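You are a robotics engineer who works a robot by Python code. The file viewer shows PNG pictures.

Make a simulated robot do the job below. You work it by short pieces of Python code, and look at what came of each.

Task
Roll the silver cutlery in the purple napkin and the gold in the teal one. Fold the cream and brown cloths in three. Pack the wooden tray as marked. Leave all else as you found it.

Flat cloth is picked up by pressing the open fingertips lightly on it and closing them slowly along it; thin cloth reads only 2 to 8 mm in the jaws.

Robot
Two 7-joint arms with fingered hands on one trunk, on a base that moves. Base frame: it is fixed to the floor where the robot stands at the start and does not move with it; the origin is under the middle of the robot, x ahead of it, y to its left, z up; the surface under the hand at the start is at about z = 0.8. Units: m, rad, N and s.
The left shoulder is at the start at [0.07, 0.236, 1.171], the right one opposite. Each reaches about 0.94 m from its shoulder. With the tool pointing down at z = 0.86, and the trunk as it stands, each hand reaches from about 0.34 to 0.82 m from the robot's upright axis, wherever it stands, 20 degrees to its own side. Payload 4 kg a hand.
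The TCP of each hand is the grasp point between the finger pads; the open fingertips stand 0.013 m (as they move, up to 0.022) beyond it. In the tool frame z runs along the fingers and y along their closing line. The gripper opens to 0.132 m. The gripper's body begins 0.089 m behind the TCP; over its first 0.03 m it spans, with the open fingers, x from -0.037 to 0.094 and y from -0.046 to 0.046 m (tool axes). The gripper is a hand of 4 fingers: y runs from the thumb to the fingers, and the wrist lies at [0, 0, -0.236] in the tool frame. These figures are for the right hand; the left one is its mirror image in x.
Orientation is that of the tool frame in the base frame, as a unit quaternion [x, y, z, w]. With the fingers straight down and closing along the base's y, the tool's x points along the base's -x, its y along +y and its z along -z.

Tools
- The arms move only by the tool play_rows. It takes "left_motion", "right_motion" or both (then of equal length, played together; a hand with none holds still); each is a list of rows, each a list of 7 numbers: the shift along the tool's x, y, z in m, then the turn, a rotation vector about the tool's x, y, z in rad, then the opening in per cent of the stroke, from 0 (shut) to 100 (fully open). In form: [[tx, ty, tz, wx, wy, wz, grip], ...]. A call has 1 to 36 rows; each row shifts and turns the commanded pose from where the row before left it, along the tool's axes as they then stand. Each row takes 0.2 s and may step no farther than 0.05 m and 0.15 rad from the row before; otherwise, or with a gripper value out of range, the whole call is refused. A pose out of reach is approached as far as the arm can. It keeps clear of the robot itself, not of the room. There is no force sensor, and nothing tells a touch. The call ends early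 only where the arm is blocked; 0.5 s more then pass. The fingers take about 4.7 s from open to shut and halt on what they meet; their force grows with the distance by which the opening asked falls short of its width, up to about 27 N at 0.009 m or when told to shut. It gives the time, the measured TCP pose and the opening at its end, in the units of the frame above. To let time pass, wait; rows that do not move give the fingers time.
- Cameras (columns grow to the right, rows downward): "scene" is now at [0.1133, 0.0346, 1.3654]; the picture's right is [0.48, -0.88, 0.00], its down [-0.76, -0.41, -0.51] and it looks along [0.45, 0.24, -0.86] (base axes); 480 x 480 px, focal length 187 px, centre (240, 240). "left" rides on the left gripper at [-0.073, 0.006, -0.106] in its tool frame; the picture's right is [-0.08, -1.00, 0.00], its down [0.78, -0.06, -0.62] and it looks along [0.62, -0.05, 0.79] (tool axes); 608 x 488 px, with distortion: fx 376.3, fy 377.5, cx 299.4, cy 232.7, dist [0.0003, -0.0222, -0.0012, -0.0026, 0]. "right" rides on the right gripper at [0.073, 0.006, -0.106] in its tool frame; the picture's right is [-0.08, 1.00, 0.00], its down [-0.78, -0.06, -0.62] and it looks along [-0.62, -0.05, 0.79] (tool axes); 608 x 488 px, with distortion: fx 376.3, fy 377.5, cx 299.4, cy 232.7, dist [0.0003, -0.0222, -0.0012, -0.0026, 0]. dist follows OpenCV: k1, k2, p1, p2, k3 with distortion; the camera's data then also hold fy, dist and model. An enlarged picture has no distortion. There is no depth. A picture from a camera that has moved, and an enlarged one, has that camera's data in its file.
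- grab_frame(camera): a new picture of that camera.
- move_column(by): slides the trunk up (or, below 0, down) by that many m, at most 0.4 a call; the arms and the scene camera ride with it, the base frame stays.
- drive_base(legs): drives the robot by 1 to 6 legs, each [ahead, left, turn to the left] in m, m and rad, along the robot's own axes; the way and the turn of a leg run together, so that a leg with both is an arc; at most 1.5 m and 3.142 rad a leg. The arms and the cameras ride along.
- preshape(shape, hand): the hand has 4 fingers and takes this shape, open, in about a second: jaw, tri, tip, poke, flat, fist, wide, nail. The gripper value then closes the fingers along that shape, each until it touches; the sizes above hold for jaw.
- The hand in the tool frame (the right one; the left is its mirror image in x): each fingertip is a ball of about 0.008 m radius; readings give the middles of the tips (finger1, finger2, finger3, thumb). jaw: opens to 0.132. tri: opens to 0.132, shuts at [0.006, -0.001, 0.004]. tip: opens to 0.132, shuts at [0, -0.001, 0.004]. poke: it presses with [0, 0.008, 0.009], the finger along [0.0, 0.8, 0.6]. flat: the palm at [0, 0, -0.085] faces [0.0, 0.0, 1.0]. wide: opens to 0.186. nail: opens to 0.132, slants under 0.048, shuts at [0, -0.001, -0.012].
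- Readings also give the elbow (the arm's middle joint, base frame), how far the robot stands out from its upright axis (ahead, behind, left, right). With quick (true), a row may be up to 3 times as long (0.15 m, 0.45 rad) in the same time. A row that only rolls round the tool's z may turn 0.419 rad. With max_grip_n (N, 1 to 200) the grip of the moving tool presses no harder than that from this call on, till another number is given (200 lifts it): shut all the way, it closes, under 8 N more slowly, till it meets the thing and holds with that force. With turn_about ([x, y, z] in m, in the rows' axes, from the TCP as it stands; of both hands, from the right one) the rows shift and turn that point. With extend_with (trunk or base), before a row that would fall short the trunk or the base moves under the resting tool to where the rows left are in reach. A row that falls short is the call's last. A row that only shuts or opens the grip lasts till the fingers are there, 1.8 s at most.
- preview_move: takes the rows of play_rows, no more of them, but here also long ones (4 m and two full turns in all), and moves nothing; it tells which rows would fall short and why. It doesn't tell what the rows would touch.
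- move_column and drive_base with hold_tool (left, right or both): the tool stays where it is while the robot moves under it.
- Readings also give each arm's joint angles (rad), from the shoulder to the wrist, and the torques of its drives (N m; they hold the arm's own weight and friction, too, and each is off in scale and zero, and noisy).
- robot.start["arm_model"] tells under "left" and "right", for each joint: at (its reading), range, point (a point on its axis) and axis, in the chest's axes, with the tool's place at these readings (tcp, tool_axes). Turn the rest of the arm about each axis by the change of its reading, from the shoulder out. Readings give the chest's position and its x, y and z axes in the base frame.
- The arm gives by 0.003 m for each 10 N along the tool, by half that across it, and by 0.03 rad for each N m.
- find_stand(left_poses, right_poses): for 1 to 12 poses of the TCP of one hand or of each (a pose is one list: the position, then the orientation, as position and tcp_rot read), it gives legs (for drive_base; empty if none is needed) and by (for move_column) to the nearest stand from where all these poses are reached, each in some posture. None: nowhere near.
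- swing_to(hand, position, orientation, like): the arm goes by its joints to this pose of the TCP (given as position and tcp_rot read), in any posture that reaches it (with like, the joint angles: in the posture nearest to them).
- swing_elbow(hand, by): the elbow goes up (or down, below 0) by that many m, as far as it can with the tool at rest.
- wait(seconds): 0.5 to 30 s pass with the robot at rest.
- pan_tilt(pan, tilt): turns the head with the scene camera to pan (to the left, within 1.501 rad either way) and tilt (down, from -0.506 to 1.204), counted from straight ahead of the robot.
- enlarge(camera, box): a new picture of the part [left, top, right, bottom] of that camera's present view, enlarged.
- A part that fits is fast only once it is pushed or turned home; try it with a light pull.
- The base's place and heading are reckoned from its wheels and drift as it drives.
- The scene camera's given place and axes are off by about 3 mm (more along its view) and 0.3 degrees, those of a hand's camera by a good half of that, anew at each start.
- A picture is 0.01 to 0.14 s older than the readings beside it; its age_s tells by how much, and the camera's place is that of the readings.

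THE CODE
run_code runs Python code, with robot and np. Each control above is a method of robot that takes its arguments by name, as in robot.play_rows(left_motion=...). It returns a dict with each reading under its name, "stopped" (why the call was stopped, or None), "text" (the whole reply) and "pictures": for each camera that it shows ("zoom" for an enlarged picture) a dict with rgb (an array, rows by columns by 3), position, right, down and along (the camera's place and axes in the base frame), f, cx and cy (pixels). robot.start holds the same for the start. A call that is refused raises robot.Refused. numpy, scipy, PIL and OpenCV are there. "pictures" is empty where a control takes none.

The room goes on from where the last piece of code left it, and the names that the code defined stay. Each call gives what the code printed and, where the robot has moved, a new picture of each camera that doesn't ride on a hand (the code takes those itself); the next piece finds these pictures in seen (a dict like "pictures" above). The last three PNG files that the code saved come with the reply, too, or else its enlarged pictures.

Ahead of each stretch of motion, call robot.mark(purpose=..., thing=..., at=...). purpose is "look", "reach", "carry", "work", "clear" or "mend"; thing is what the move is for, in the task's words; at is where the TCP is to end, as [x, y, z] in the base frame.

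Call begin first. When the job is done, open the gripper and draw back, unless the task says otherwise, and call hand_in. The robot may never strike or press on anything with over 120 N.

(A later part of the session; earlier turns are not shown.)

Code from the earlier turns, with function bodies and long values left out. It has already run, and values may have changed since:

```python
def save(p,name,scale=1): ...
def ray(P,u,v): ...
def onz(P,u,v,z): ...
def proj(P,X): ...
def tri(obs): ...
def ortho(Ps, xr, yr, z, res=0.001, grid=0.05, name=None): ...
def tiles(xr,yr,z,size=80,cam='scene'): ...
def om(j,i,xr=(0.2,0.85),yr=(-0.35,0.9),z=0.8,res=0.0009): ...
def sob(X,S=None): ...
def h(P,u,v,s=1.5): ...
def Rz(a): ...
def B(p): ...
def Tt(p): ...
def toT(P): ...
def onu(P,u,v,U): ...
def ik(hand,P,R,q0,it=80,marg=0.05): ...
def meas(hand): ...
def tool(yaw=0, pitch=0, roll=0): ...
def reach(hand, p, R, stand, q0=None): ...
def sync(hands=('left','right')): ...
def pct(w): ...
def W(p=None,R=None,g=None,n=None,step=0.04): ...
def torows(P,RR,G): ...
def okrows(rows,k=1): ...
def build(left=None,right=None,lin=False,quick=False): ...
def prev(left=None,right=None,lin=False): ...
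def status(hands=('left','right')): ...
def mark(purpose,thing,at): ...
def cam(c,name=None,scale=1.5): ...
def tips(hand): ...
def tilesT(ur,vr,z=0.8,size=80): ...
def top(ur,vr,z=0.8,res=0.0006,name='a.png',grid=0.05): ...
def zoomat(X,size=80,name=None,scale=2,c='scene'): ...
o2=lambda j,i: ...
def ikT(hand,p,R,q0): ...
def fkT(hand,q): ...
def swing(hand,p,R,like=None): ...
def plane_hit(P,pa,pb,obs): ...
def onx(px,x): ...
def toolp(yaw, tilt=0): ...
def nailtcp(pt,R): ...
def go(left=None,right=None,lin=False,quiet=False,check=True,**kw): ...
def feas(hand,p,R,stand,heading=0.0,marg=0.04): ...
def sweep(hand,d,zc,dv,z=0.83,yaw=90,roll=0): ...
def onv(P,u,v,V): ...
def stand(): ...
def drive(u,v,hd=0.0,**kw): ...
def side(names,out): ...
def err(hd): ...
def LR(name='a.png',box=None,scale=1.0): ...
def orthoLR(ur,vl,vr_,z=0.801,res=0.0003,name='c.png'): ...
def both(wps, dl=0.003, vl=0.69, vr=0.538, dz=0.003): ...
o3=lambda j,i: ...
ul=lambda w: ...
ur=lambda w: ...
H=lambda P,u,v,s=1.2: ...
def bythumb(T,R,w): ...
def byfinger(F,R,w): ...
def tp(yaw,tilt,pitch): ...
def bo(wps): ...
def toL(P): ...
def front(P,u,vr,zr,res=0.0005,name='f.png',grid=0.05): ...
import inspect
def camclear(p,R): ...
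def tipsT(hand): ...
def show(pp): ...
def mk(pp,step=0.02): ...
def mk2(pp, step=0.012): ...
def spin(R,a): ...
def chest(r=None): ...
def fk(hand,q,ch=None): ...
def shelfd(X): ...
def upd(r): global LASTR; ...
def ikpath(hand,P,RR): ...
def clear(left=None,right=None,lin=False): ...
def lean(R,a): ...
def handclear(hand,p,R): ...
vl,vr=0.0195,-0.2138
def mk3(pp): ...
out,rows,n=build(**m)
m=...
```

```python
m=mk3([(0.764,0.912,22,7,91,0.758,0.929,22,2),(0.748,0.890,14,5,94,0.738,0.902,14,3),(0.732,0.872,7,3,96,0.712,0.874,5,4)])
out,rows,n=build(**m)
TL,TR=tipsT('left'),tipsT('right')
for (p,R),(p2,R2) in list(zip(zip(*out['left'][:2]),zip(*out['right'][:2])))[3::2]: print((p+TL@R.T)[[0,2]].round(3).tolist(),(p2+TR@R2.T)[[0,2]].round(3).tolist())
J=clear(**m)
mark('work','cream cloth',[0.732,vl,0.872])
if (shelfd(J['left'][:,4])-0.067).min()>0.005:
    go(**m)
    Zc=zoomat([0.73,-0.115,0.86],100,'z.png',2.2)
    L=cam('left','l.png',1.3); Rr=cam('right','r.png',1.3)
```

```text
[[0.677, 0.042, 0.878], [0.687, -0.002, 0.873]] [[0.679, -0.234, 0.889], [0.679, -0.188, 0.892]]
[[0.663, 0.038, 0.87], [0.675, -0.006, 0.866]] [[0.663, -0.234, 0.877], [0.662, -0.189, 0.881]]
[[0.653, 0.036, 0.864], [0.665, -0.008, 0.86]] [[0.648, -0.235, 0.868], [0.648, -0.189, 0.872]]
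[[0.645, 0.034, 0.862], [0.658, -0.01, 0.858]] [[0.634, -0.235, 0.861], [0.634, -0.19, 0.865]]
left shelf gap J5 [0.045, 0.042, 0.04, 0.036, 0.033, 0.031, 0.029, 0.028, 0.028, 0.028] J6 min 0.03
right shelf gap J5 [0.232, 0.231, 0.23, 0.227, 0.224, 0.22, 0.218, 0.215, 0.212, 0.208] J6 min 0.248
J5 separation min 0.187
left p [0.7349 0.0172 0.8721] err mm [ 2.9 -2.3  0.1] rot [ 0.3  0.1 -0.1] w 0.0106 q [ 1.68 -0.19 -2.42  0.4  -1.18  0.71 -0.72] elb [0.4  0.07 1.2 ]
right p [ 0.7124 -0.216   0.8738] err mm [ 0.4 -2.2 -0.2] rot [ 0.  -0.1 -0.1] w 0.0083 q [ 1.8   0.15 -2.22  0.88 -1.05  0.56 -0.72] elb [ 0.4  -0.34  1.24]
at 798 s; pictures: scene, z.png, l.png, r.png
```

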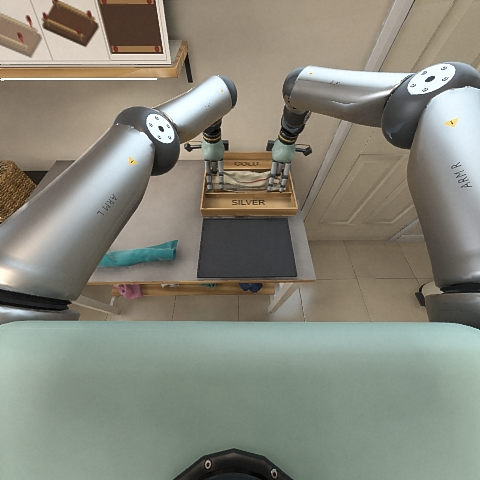

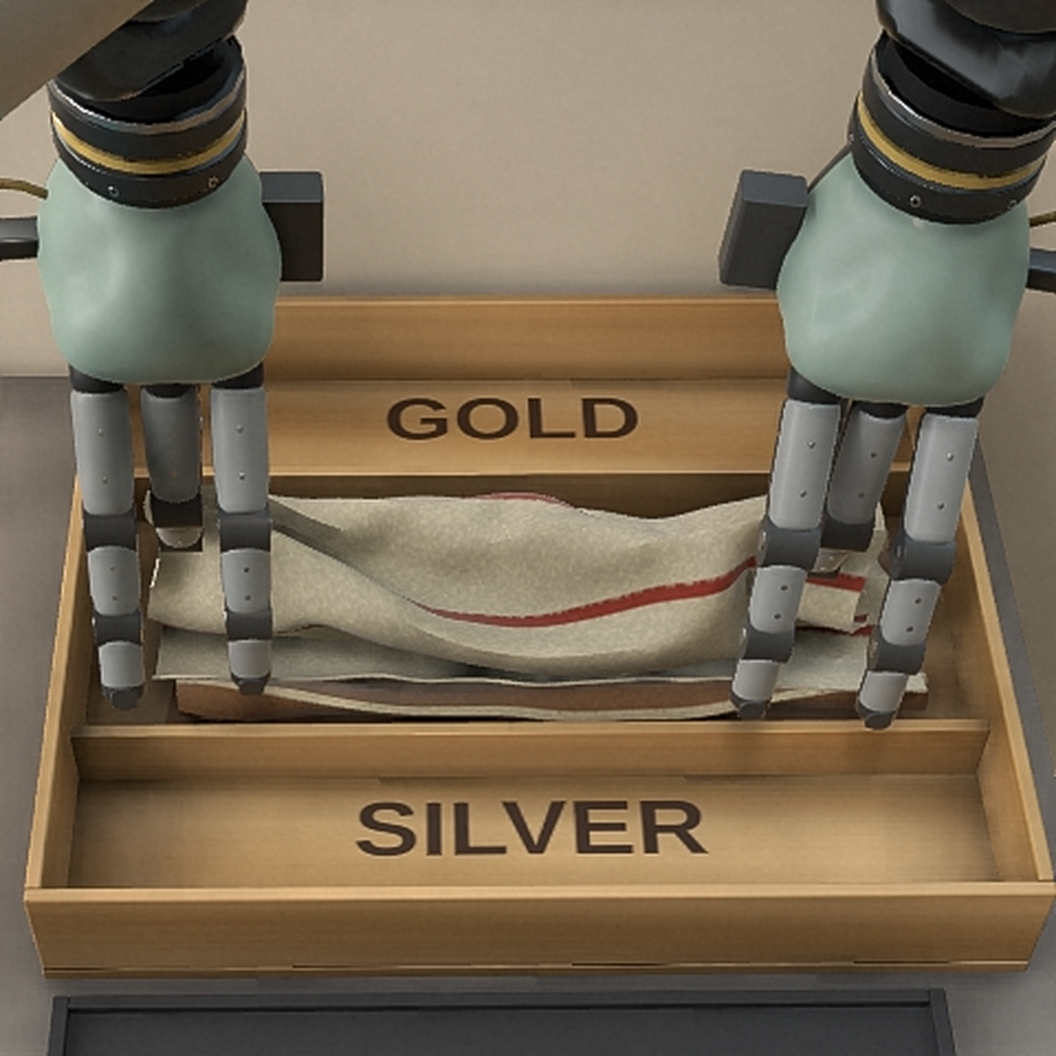

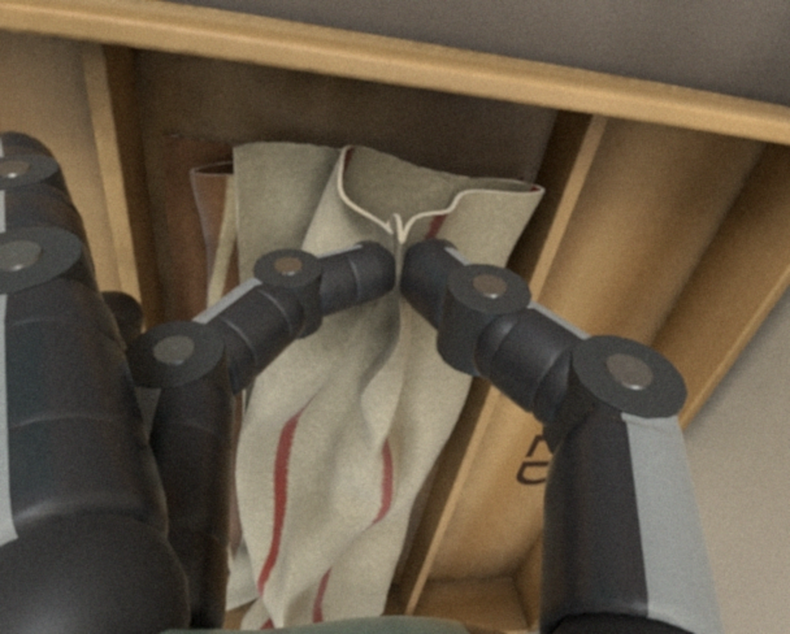

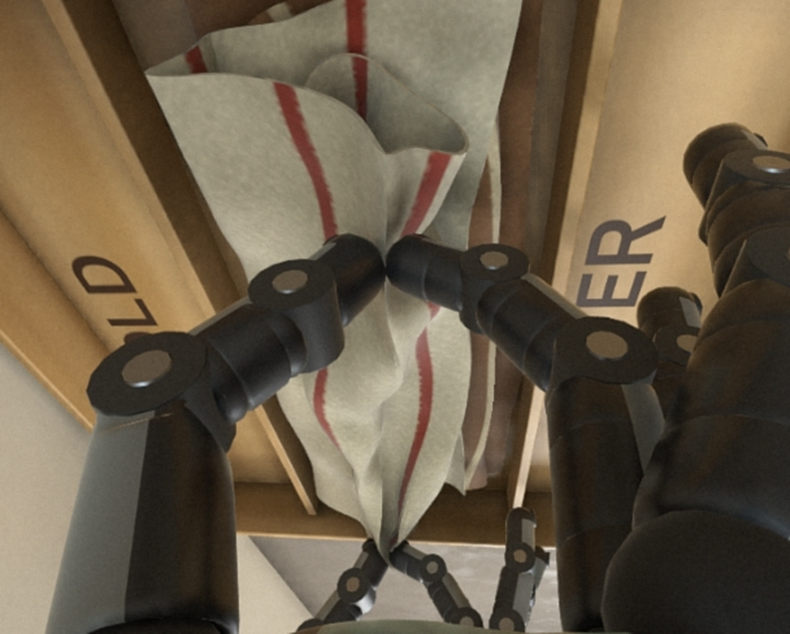

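```python
Zs=toL(Zc)
print('L far fold',onz(L,543/1.3,190/1.3,0.835).round(3),'edge',onz(L,234/1.3,146/1.3,0.832).round(3),'bulge',tri([h(L,346,148,1.3),h(Zs,149,612,2.2)])[0].round(3),'div2',onz(L,597/1.3,120/1.3,0.842).round(3),'div1',onz(L,92/1.3,50/1.3,0.842).round(3))
print('R far fold',onz(Rr,148/1.3,72/1.3,0.833).round(3),'s4',onz(Rr,195/1.3,55/1.3,0.826).round(3),'s5',onz(Rr,356/1.3,5/1.3,0.826).round(3),'edge',onz(Rr,518/1.3,10/1.3,0.83).round(3),'div2',onz(Rr,165/1.3,240/1.3,0.842).round(3),'div1',onz(Rr,608/1.3,10/1.3,0.842).round(3))
Zr=zoomat([0.73,-0.245,0.845],300,'a.png',1.6,c='right')
Zl=zoomat([0.74,0.025,0.85],300,'b.png',1.6,c='left')
```

```text
L far fold [0.791 0.031 0.835] edge [0.691 0.031 0.832] bulge [0.726 0.032 0.83 ] div2 [0.796 0.056 0.842] div1 [0.66  0.054 0.842]
R far fold [ 0.78  -0.256  0.833] s4 [ 0.768 -0.257  0.826] s5 [ 0.72  -0.266  0.826] edge [ 0.679 -0.264  0.83 ] div2 [ 0.793 -0.204  0.842] div1 [ 0.66  -0.265  0.842]
at 799 s; pictures: a.png, b.png
```

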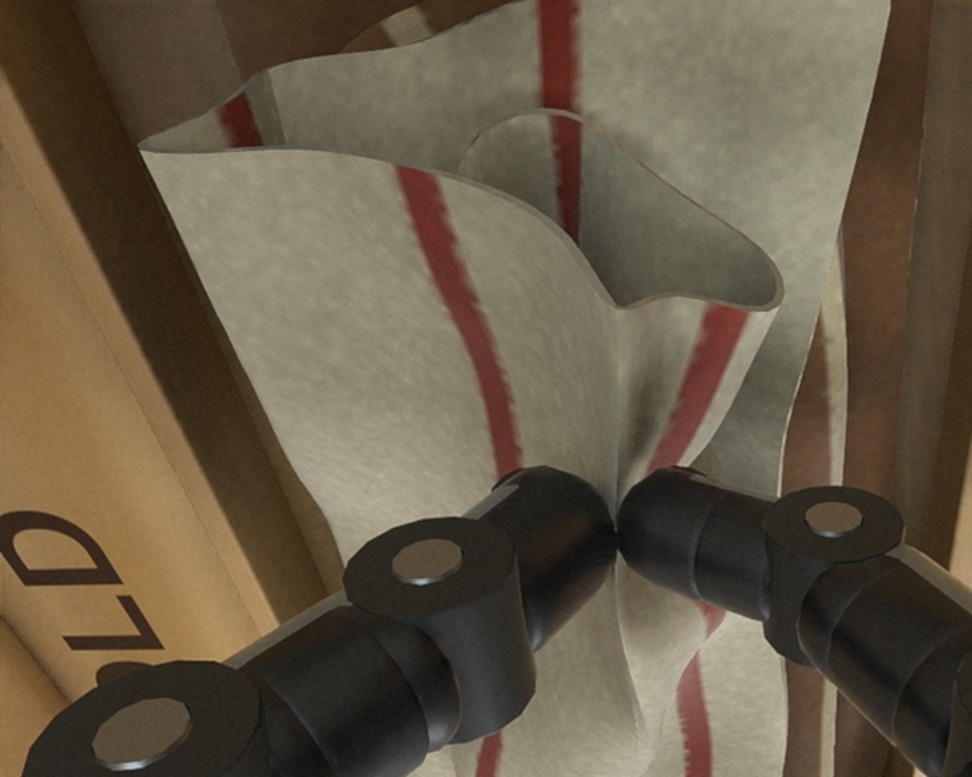

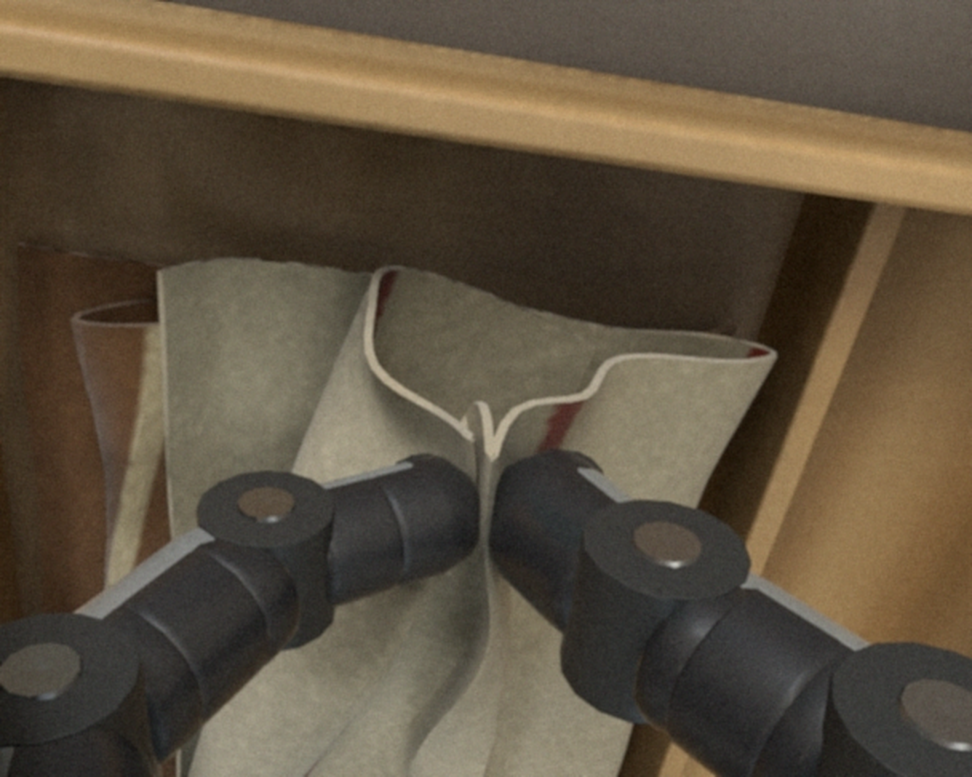

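```python
m=mk3([(0.714,0.870,7,3,97,0.698,0.870,7,2),(0.702,0.858,12,3,98,0.686,0.856,12,3)])
out,rows,n=build(**m)
for (p,R),(p2,R2) in list(zip(zip(*out['left'][:2]),zip(*out['right'][:2]))): print((p+TL@R.T)[[0,2]].round(3).tolist(),(p2+TR@R2.T)[[0,2]].round(3).tolist())
mark('work','cream cloth',[0.702,vl,0.858])
go(**m)
Zc=zoomat([0.73,-0.115,0.86],100,'z.png',2.2)
L=cam('left','l.png',1.3); Rr=cam('right','r.png',1.3)
```

```text
[[0.645, 0.034, 0.862], [0.658, -0.01, 0.858]] [[0.634, -0.235, 0.861], [0.634, -0.19, 0.865]]
[[0.634, 0.033, 0.861], [0.648, -0.011, 0.857]] [[0.627, -0.235, 0.858], [0.626, -0.19, 0.862]]
[[0.627, 0.032, 0.86], [0.64, -0.012, 0.856]] [[0.621, -0.235, 0.855], [0.62, -0.19, 0.859]]
[[0.621, 0.032, 0.855], [0.635, -0.012, 0.851]] [[0.616, -0.235, 0.849], [0.616, -0.189, 0.853]]
[[0.618, 0.031, 0.848], [0.632, -0.012, 0.845]] [[0.613, -0.235, 0.842], [0.612, -0.189, 0.846]]
[[0.616, 0.031, 0.84], [0.63, -0.013, 0.837]] [[0.61, -0.235, 0.834], [0.61, -0.189, 0.838]]
left p [0.7031 0.0174 0.8582] err mm [ 1.1 -2.1  0.2] rot [0.  0.  0.1] w 0.0106 q [ 1.74  0.11 -2.06  1.   -1.17  0.19 -0.5 ] elb [0.41 0.17 1.23]
right p [ 0.686  -0.2151  0.8553] err mm [ 0.  -1.3 -0.7] rot [-0.1  0.   0. ] w 0.0083 q [ 1.81  0.33 -2.13  1.26 -0.97  0.24 -0.57] elb [ 0.39 -0.4   1.25]
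at 800 s; pictures: scene, z.png, l.png, r.png
```

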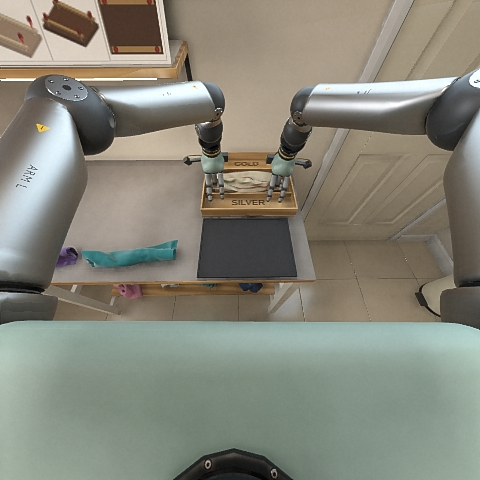

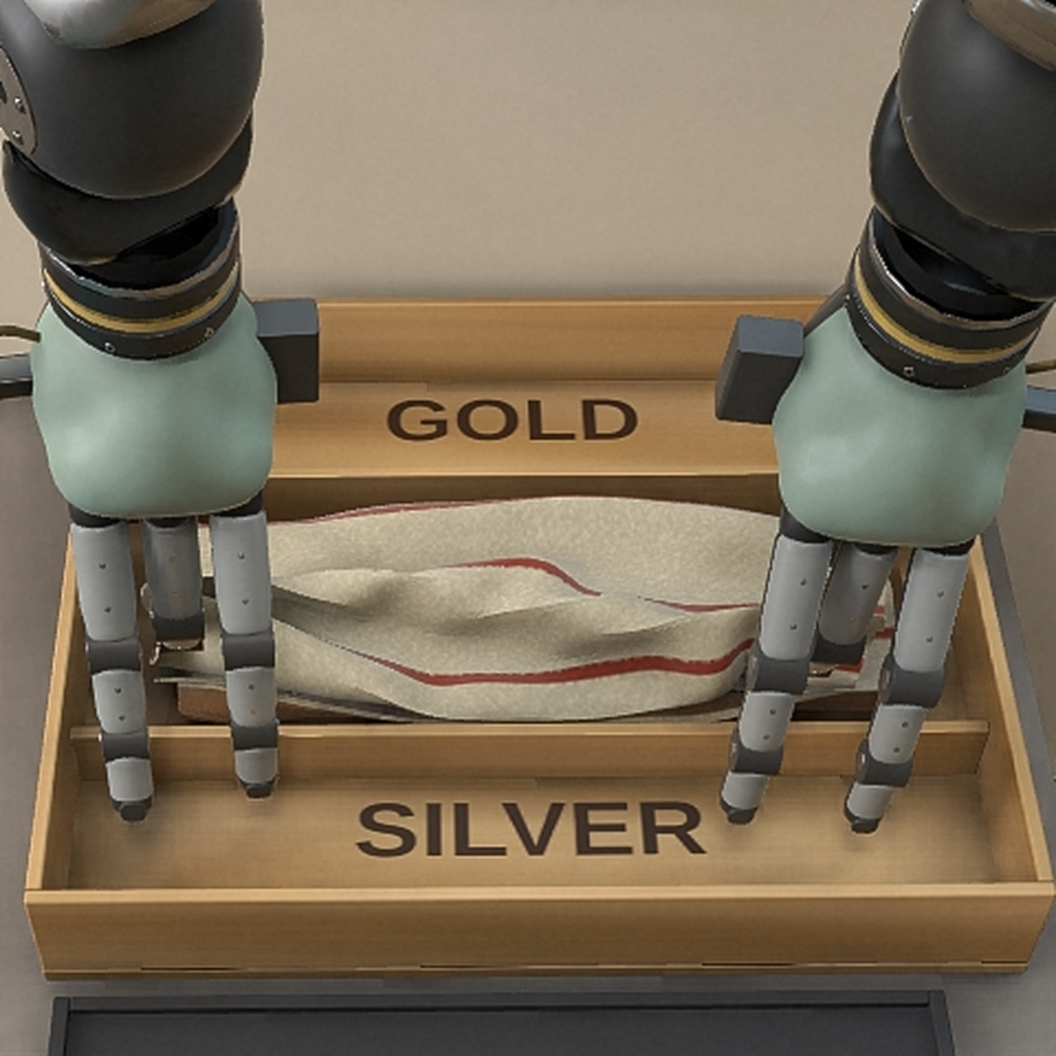

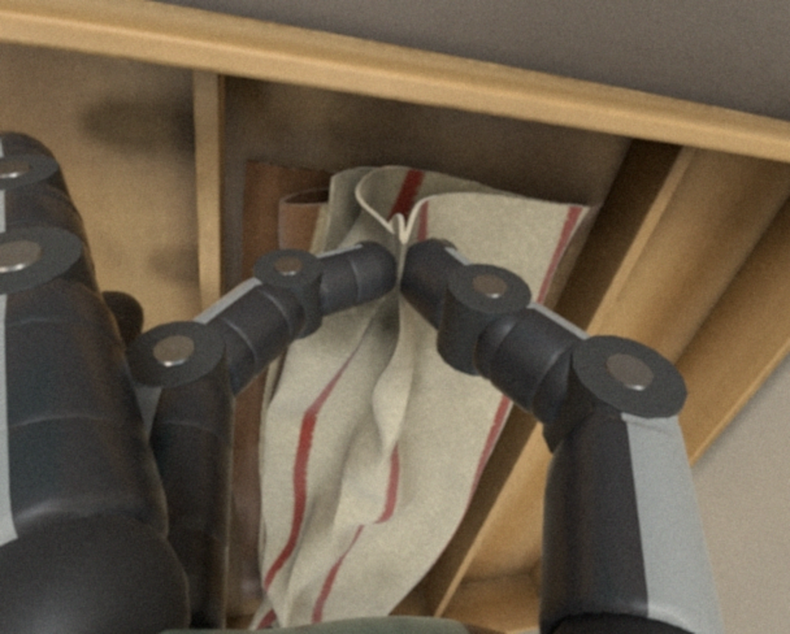

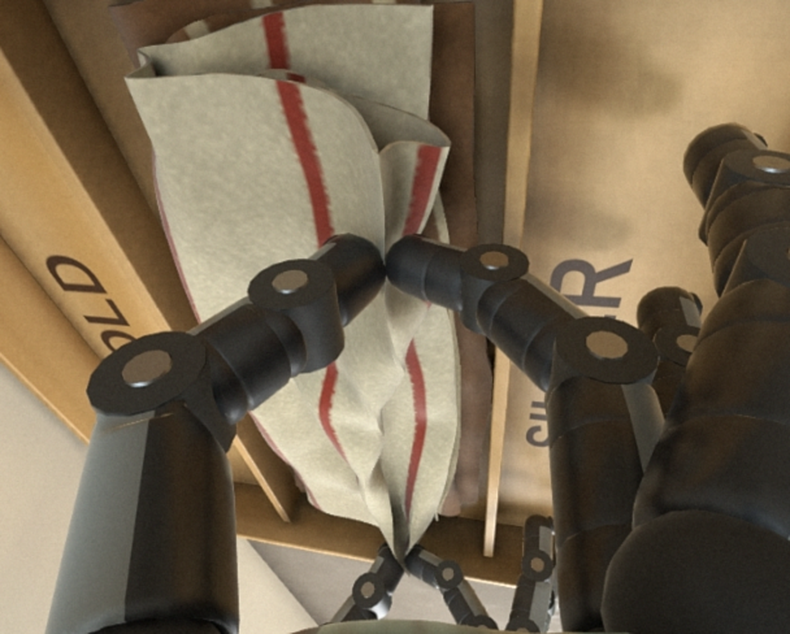

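```python
lw=[W(None,None,pct(0.016),2),W([0.697,vl,0.861],None,pct(0.022),2),W([0.688,vl,0.885],None,pct(0.026),3)]
rw=[W(None,None,pct(0.016),2),W([0.683,vr,0.859],None,pct(0.022),2),W([0.676,vr,0.885],None,pct(0.026),3)]
mark('clear','cream cloth',[0.688,vl,0.885])
go(lw,rw)
Zc=zoomat([0.73,-0.115,0.86],100,'z.png',2.2)
L=cam('left','l.png',1.3); Rr=cam('right','r.png',1.3)
```

```text
left p [0.688  0.0179 0.8852] err mm [-0.  -1.6  0.2] rot [0.1 0.1 0.1] w 0.0251 q [ 1.8   0.16 -2.02  1.11 -1.22  0.18 -0.46] elb [0.4  0.18 1.25]
right p [ 0.675  -0.2153  0.8846] err mm [-1.  -1.5 -0.4] rot [-0.   0.1  0.1] w 0.0257 q [ 1.87  0.36 -2.1   1.33 -1.01  0.24 -0.55] elb [ 0.39 -0.41  1.27]
at 803 s; pictures: scene, z.png, l.png, r.png
```

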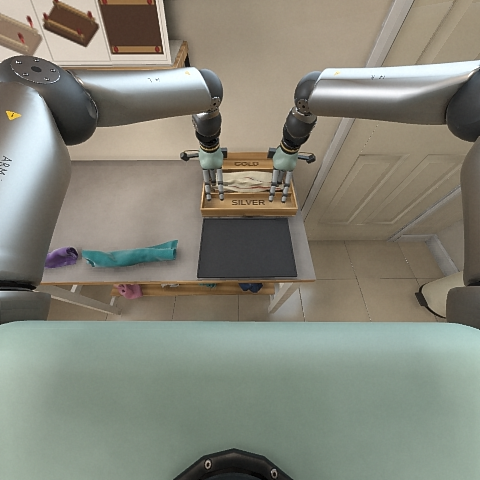

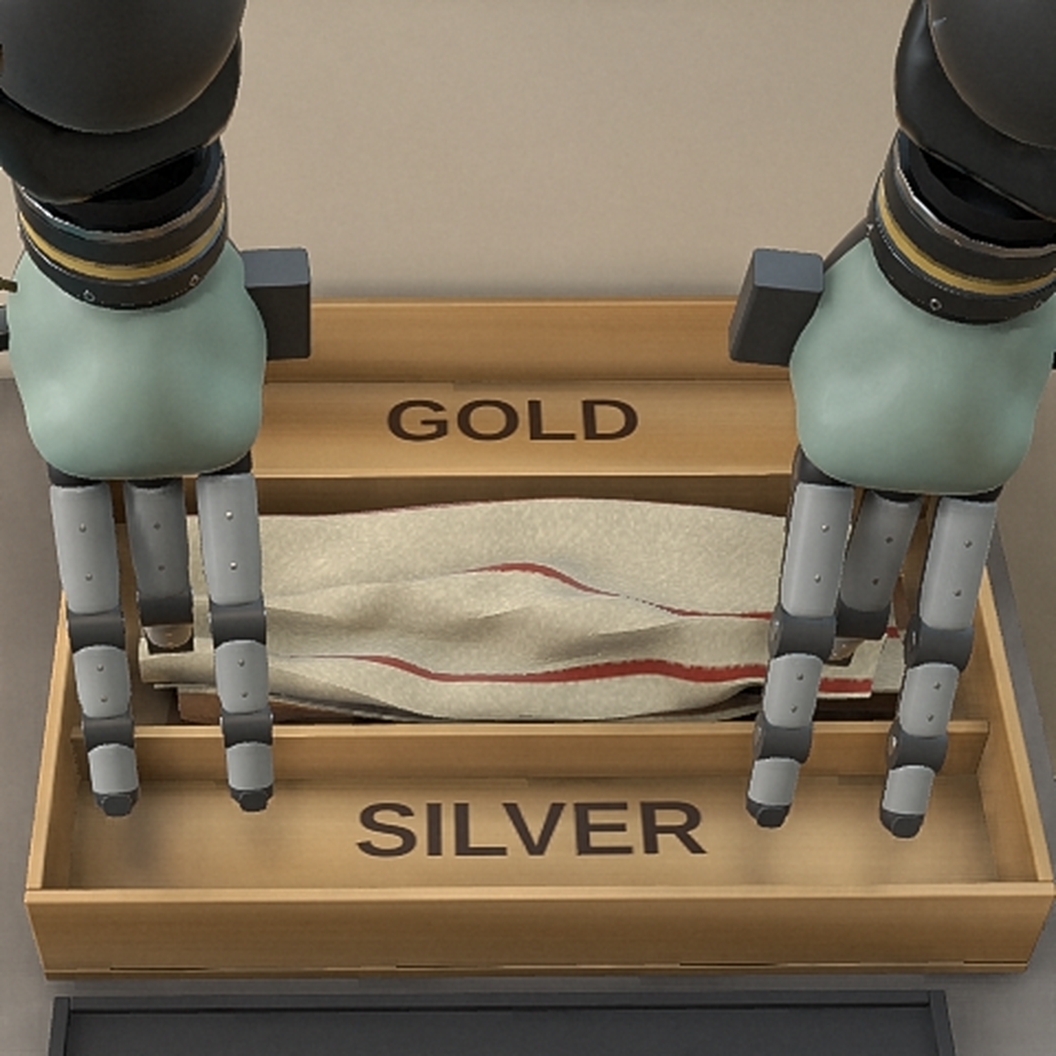

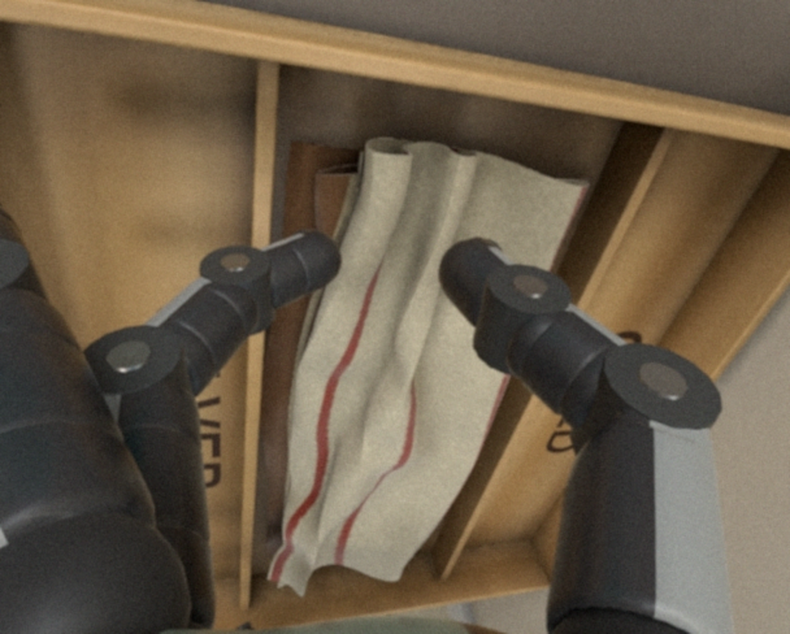

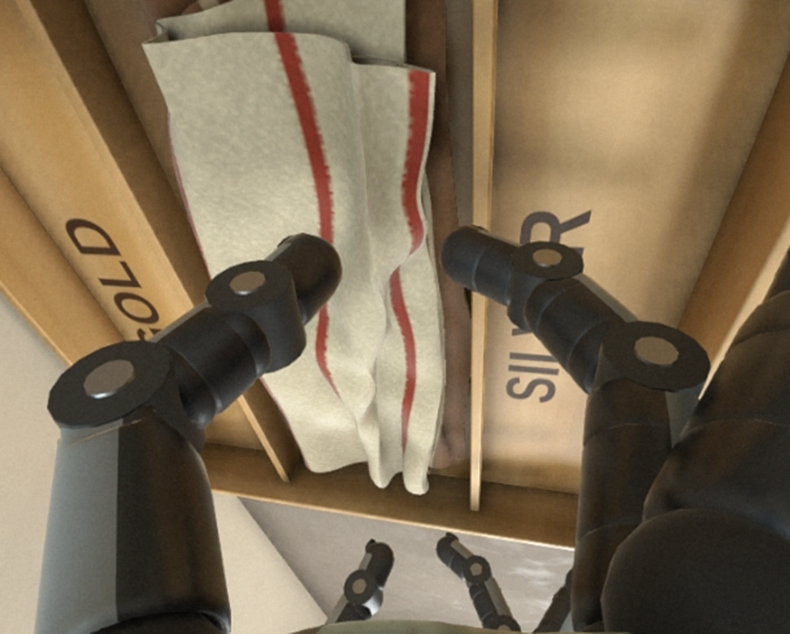

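```python
Zl=zoomat([0.725,0.025,0.84],220,'a.png',1.6,c='left')
Zr=zoomat([0.715,0.025,0.84],130,'b.png',1.6,c='right')
Zs=zoomat([0.72,0.0,0.84],40,'z.png',2)
```

```text
at 803 s; pictures: a.png, b.png, z.png
```

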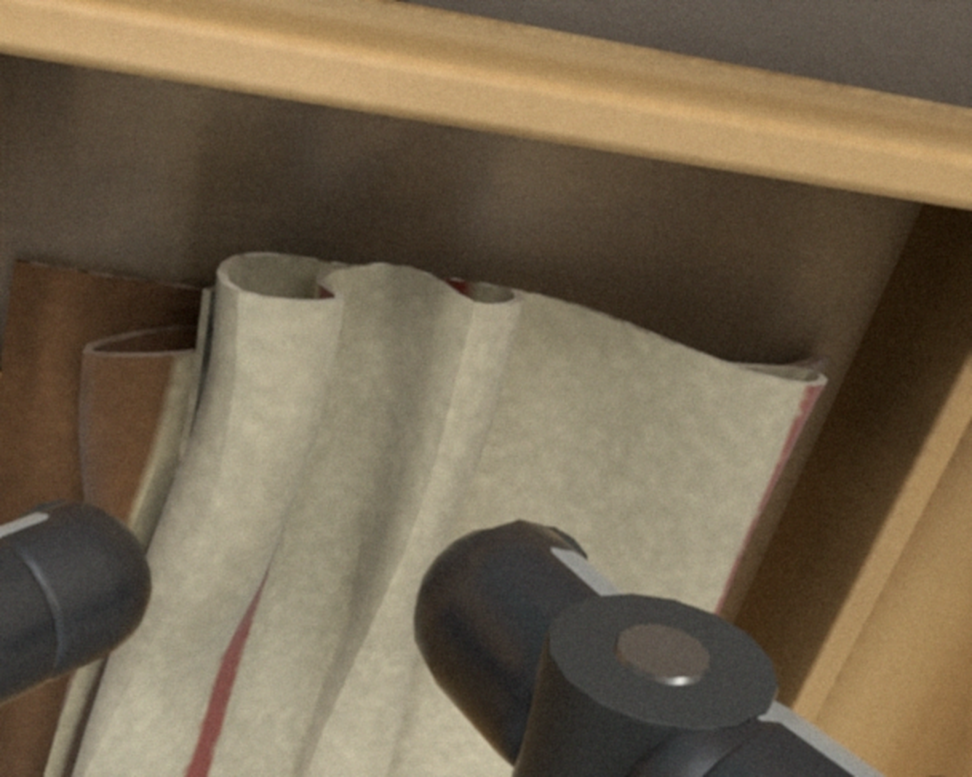

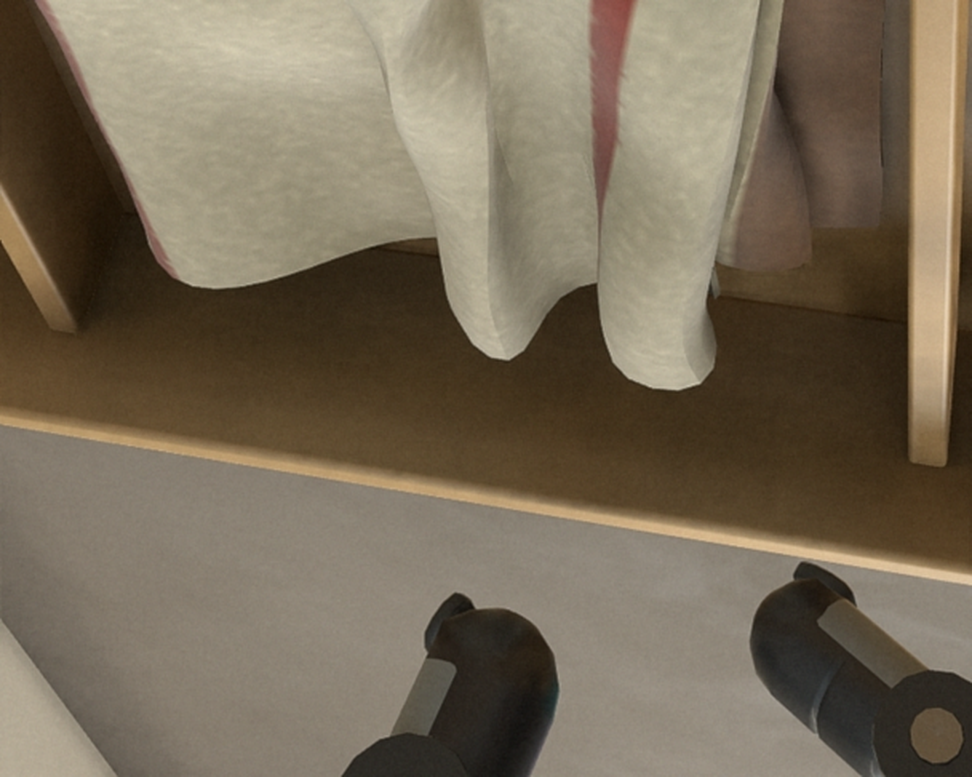

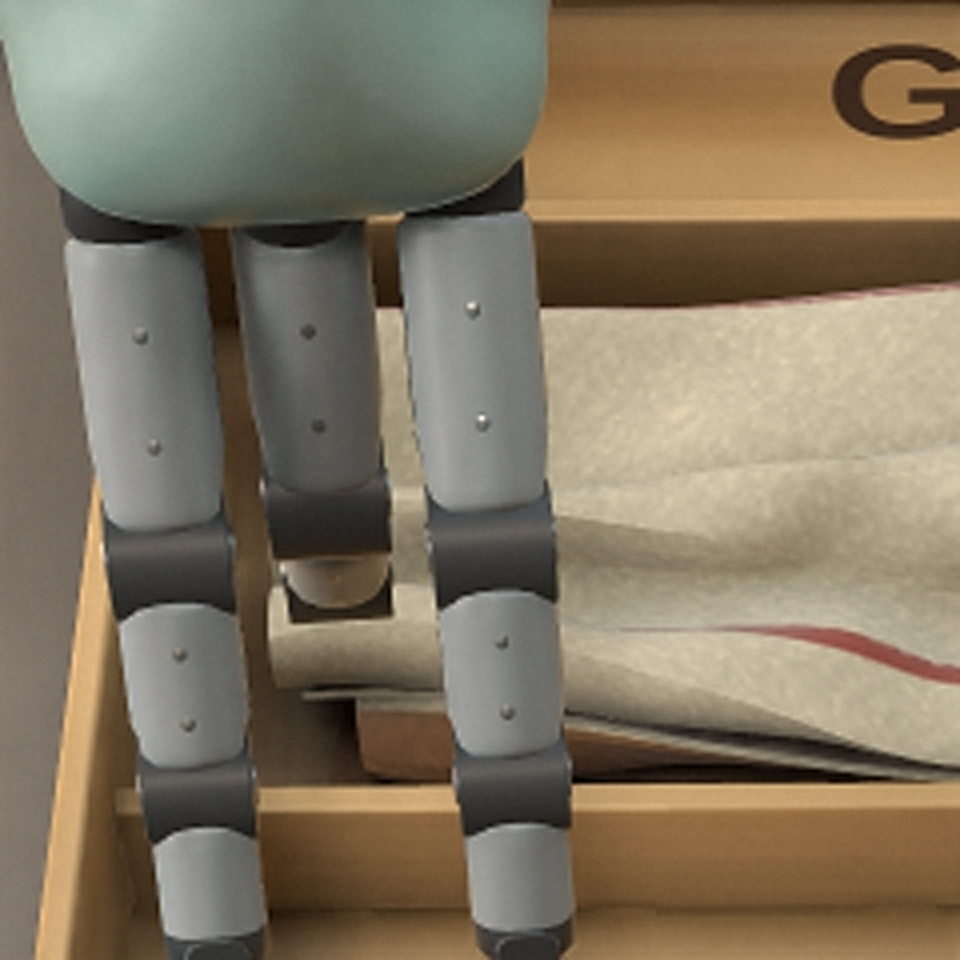

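```python
ZrL=toL(Zr)
print('loop1 top',tri([h(Zl,285,298,1.6),h(ZrL,668,389,1.6)]))
print('loop2 top',tri([h(Zl,492,302,1.6),h(ZrL,502,359,1.6)]))
print('valley',tri([h(Zl,385,264,1.6),h(ZrL,585,285,1.6)]))
print('far fold',tri([h(Zl,822,385,1.6),h(ZrL,178,280,1.6)]))
print('L1 corner',tri([h(Zl,205,290,1.6),h(ZrL,716,297,1.6)]))
for nm,x,y,z in [('near fold',434,72,0.838),('s2',420,70,0.84),('step',350,48,0.845),('s3',284,33,0.842),('far',145,43,0.835),('L1 edge',405,10,0.83),('div1',483,100,0.842)]: print('R',nm,onz(Rr,x/1.3,y/1.3,z).round(3))
```

```text
loop1 top (array([0.69664832, 0.03115678, 0.83213526]), [0.0017098363508460483, 0.001709836350846176])
loop2 top (array([0.72406806, 0.0339521 , 0.83067473]), [0.002320584224201394, 0.0023205842242014006])
valley (array([0.71332451, 0.03269   , 0.8170065 ]), [0.0024425256921566055, 0.0024425256921564876])
far fold (array([0.77826929, 0.02858446, 0.8292679 ]), [0.0031752086225158463, 0.003175208622516019])
L1 corner (array([0.69032575, 0.02612747, 0.81846334]), [0.0010609527629770925, 0.0010609527629768629])
R near fold [ 0.668 -0.249  0.838]
R s2 [ 0.672 -0.25   0.84 ]
R step [ 0.689 -0.258  0.845]
R s3 [ 0.708 -0.261  0.842]
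R far [ 0.757 -0.259  0.835]
R L1 edge [ 0.677 -0.262  0.83 ]
R div1 [ 0.654 -0.242  0.842]
at 803 s; pictures: none, as the robot has not moved
```

```python
ortho([Zc],(0.62,0.84),(-0.31,0.08),0.83,0.0004,0.02,'z.png')
ortho([L],(0.62,0.84),(-0.31,0.08),0.828,0.0004,0.02,'a.png')
ortho([Rr],(0.62,0.84),(-0.31,0.08),0.828,0.0004,0.02,'b.png')
```

```text
at 803 s; pictures: z.png, a.png, b.png
```

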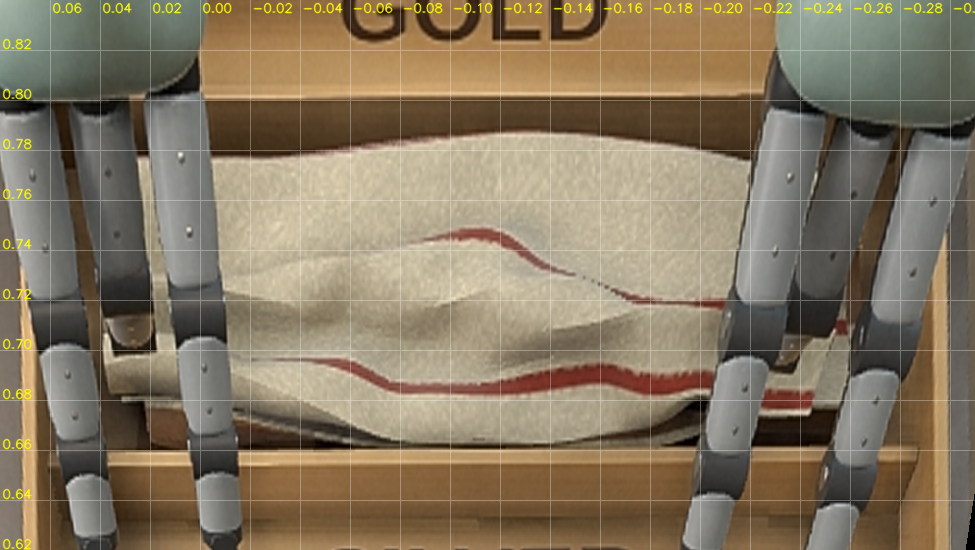

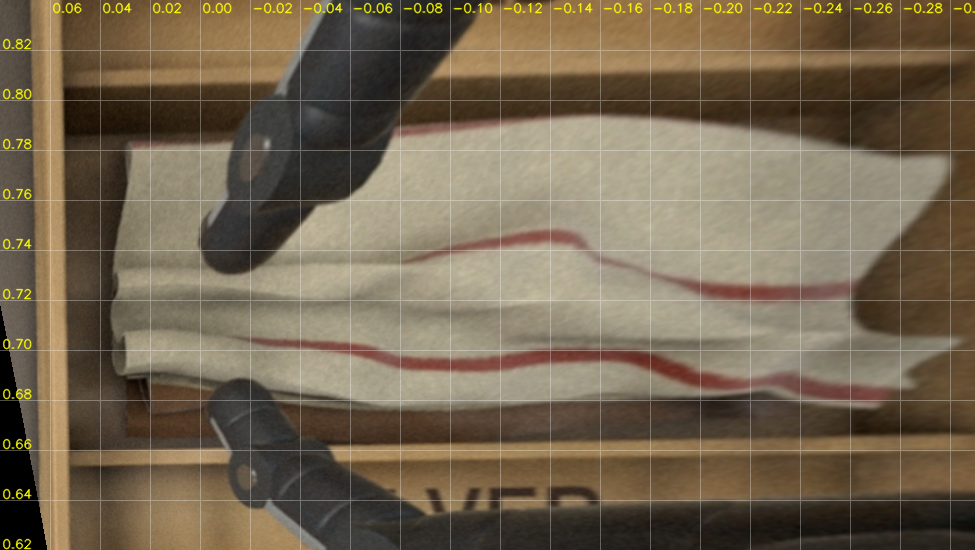

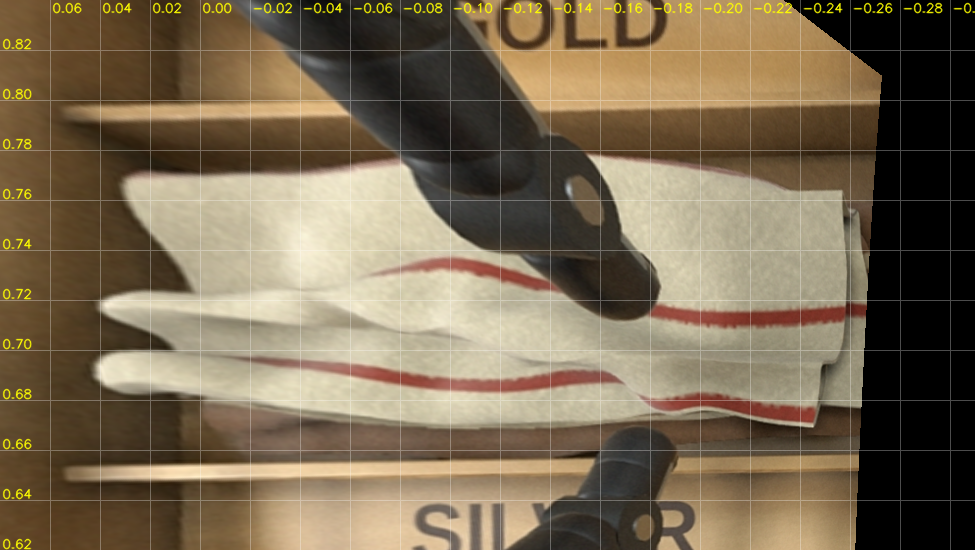

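```python
su,sv,sh=stand(); print(su,sv,sh)
def spinw(yl,yr):  # waypoints for the half turn
    pass
# emulate: withdraw + half turn, pick pose at distance 0.49, then GOLD pose
c=sv
lw=[W([0.63,c+0.13,0.94],tool(115,10,0),None),W([0.56,c+0.17,0.96],tool(190,5,-4),None),W([0.52,c+0.165,0.96],tool(268,0,-10),None),W([0.48,c+0.117,0.8155],tool(268,0,-10),None),W([0.55,c+0.117,0.96],tool(268,10,-10),None),W([0.80,c+0.11,0.93],tool(268,36,-10),None),W([0.835,c+0.11,0.853],tool(268,36,-10),None)]
rw=[W([0.63,c-0.16,0.94],tool(65,10,0),None),W([0.56,c-0.17,0.96],tool(-10,5,4),None),W([0.52,c-0.165,0.96],tool(-88,0,10),None),W([0.48,c-0.117,0.8135],tool(-88,0,10),None),W([0.55,c-0.117,0.96],tool(-88,10,10),None),W([0.80,c-0.124,0.93],tool(-88,36,10),None),W([0.835,c-0.124,0.853],tool(-88,36,10),None)]
out,rows,n=build(lw,rw); print(n)
r=prev(lw,rw); print(r['text'])
```

```text
-0.010099595277209083 -0.0780524065947782 -0.0007857630000526333
57
preview 57 rows: every row is in reach
left fingertips at the last pose, as now bent (base frame): [[0.901, 0.125, 0.922], [0.845, 0.133, 0.862], [0.897, 0.171, 0.919], [0.81, 0.126, 0.837]]
right fingertips at the last pose, as now bent (base frame): [[0.927, -0.08, 0.927], [0.873, -0.101, 0.862], [0.932, -0.125, 0.919], [0.837, -0.103, 0.838]]
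every row is in reach
left fingertips at the last pose, as now bent (base frame): [[0.901, 0.125, 0.922], [0.845, 0.133, 0.862], [0.897, 0.171, 0.919], [0.81, 0.126, 0.837]]
right fingertips at the last pose, as now bent (base frame): [[0.927, -0.08, 0.927], [0.873, -0.101, 0.862], [0.932, -0.125, 0.919], [0.837, -0.103, 0.838]]
at 803 s; pictures: scene
```

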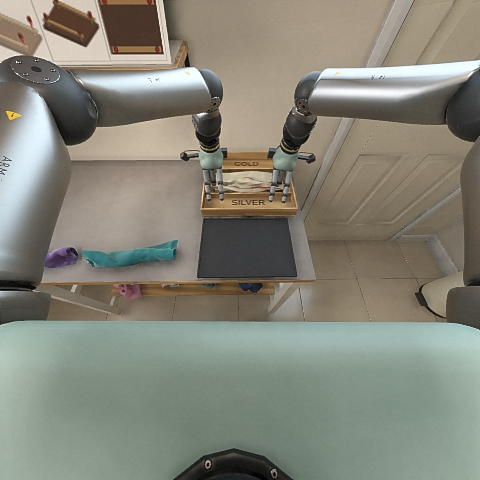

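```python
su,sv,sh=stand()
mark('clear','cream cloth',[0.47,sv+0.12,0.93])
go([W([0.65,0.022,0.925],tool(95,8,2),pct(0.035),2),W([0.48,sv+0.125,0.93],tool(90,0,0),pct(0.064),6)],[W([0.64,-0.213,0.925],tool(90,8,4),pct(0.035),2),W([0.48,sv-0.125,0.93],tool(90,0,0),pct(0.064),6)])
Zc=zoomat([0.73,-0.115,0.83],100,'a.png',2.2)
P=cam('scene'); print(onz(P,84,258,0.82),onz(P,177,250,0.82))
mark('reach','teal napkin roll',[0.48,0.40,0.93])
drive(-0.012,0.262)
Ps=top((0.30,0.52),(0.08,0.48),0.82,0.0004,'z.png',0.02)
```

```text
left p [0.4798 0.0455 0.9303] err mm [-0.2 -1.5  0.3] rot [-0.2  0.1 -0.1] w 0.0626 q [ 2.08  0.49 -2.04  1.95 -1.2   0.33 -0.15] elb [0.35 0.29 1.33]
right p [ 0.4802 -0.2046  0.9289] err mm [ 0.2 -1.6 -1.1] rot [ 0.1 -0.3 -0.4] w 0.0629 q [ 2.03  0.5  -1.98  1.94 -1.25  0.3  -0.15] elb [ 0.35 -0.46  1.31]
[0.37650343 0.43256797 0.82      ] [0.40553573 0.13216952 0.82      ]
stand [-0.0113  0.2639 -0.0028]
at 808 s; pictures: scene, a.png, z.png
```

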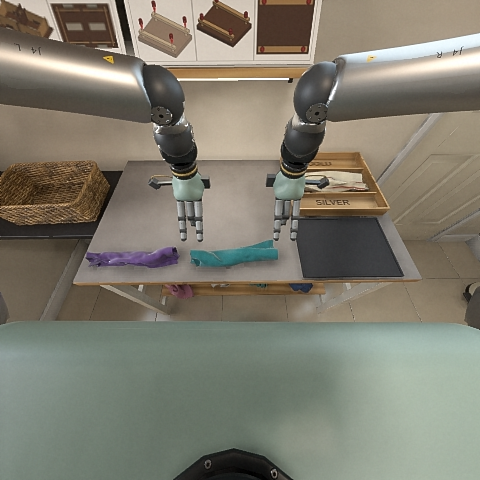

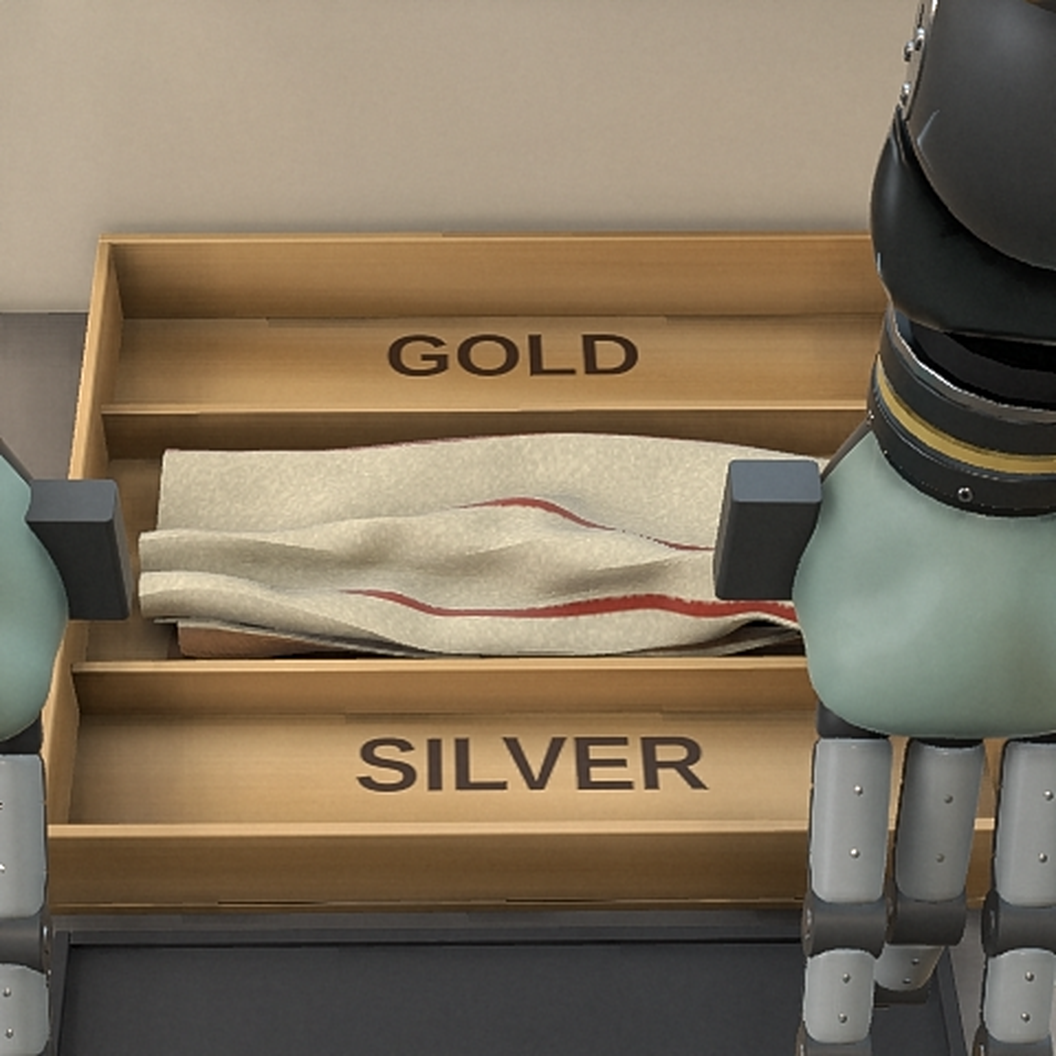

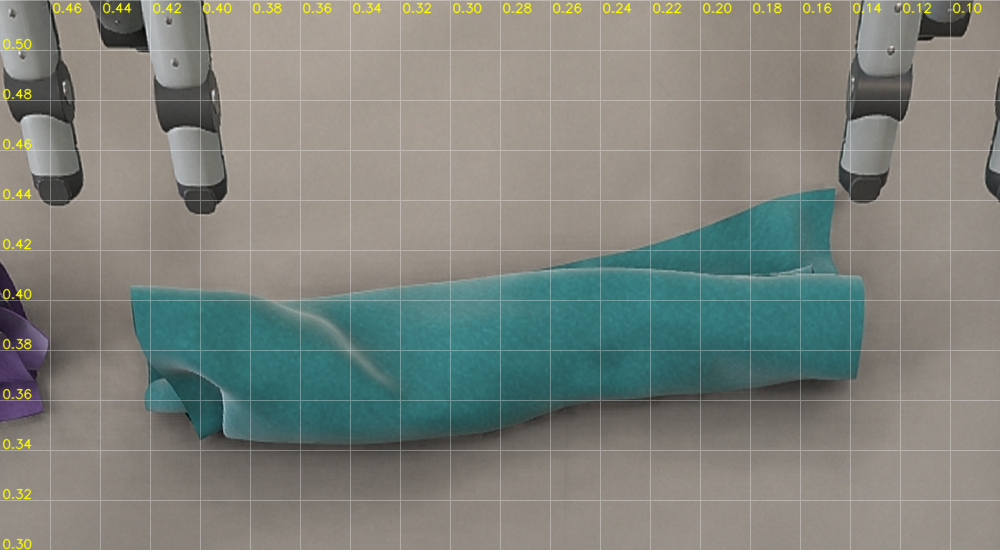

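```python
Rg=tool(90,-2,0); pl=np.array([0.379,0.386,0.8158]); pr=np.array([0.391,0.159,0.8135])
mark('reach','teal napkin roll',pl)
go([W([0.40,pl[1],0.885],Rg,pct(0.072),3),W([pl[0],pl[1],0.855],Rg,pct(0.072),3)],[W([0.41,pr[1],0.885],Rg,pct(0.066),3),W([pr[0],pr[1],0.855],Rg,pct(0.066),3)])
L=cam('left','l.png',1.4); Rr=cam('right','r.png',1.4)
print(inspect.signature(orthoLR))
orthoLR((0.31,0.47),(0.33,0.45),(0.11,0.23),0.818,0.0003,'a.png')
```

```text
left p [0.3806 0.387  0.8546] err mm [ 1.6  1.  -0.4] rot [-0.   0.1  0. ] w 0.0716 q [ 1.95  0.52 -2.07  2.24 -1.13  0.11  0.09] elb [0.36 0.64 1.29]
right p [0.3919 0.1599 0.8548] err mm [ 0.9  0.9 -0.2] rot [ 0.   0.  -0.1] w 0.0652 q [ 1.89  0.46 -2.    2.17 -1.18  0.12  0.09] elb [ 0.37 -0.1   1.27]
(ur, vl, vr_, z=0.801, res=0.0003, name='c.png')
at 810 s; pictures: scene, l.png, r.png, a.png
```

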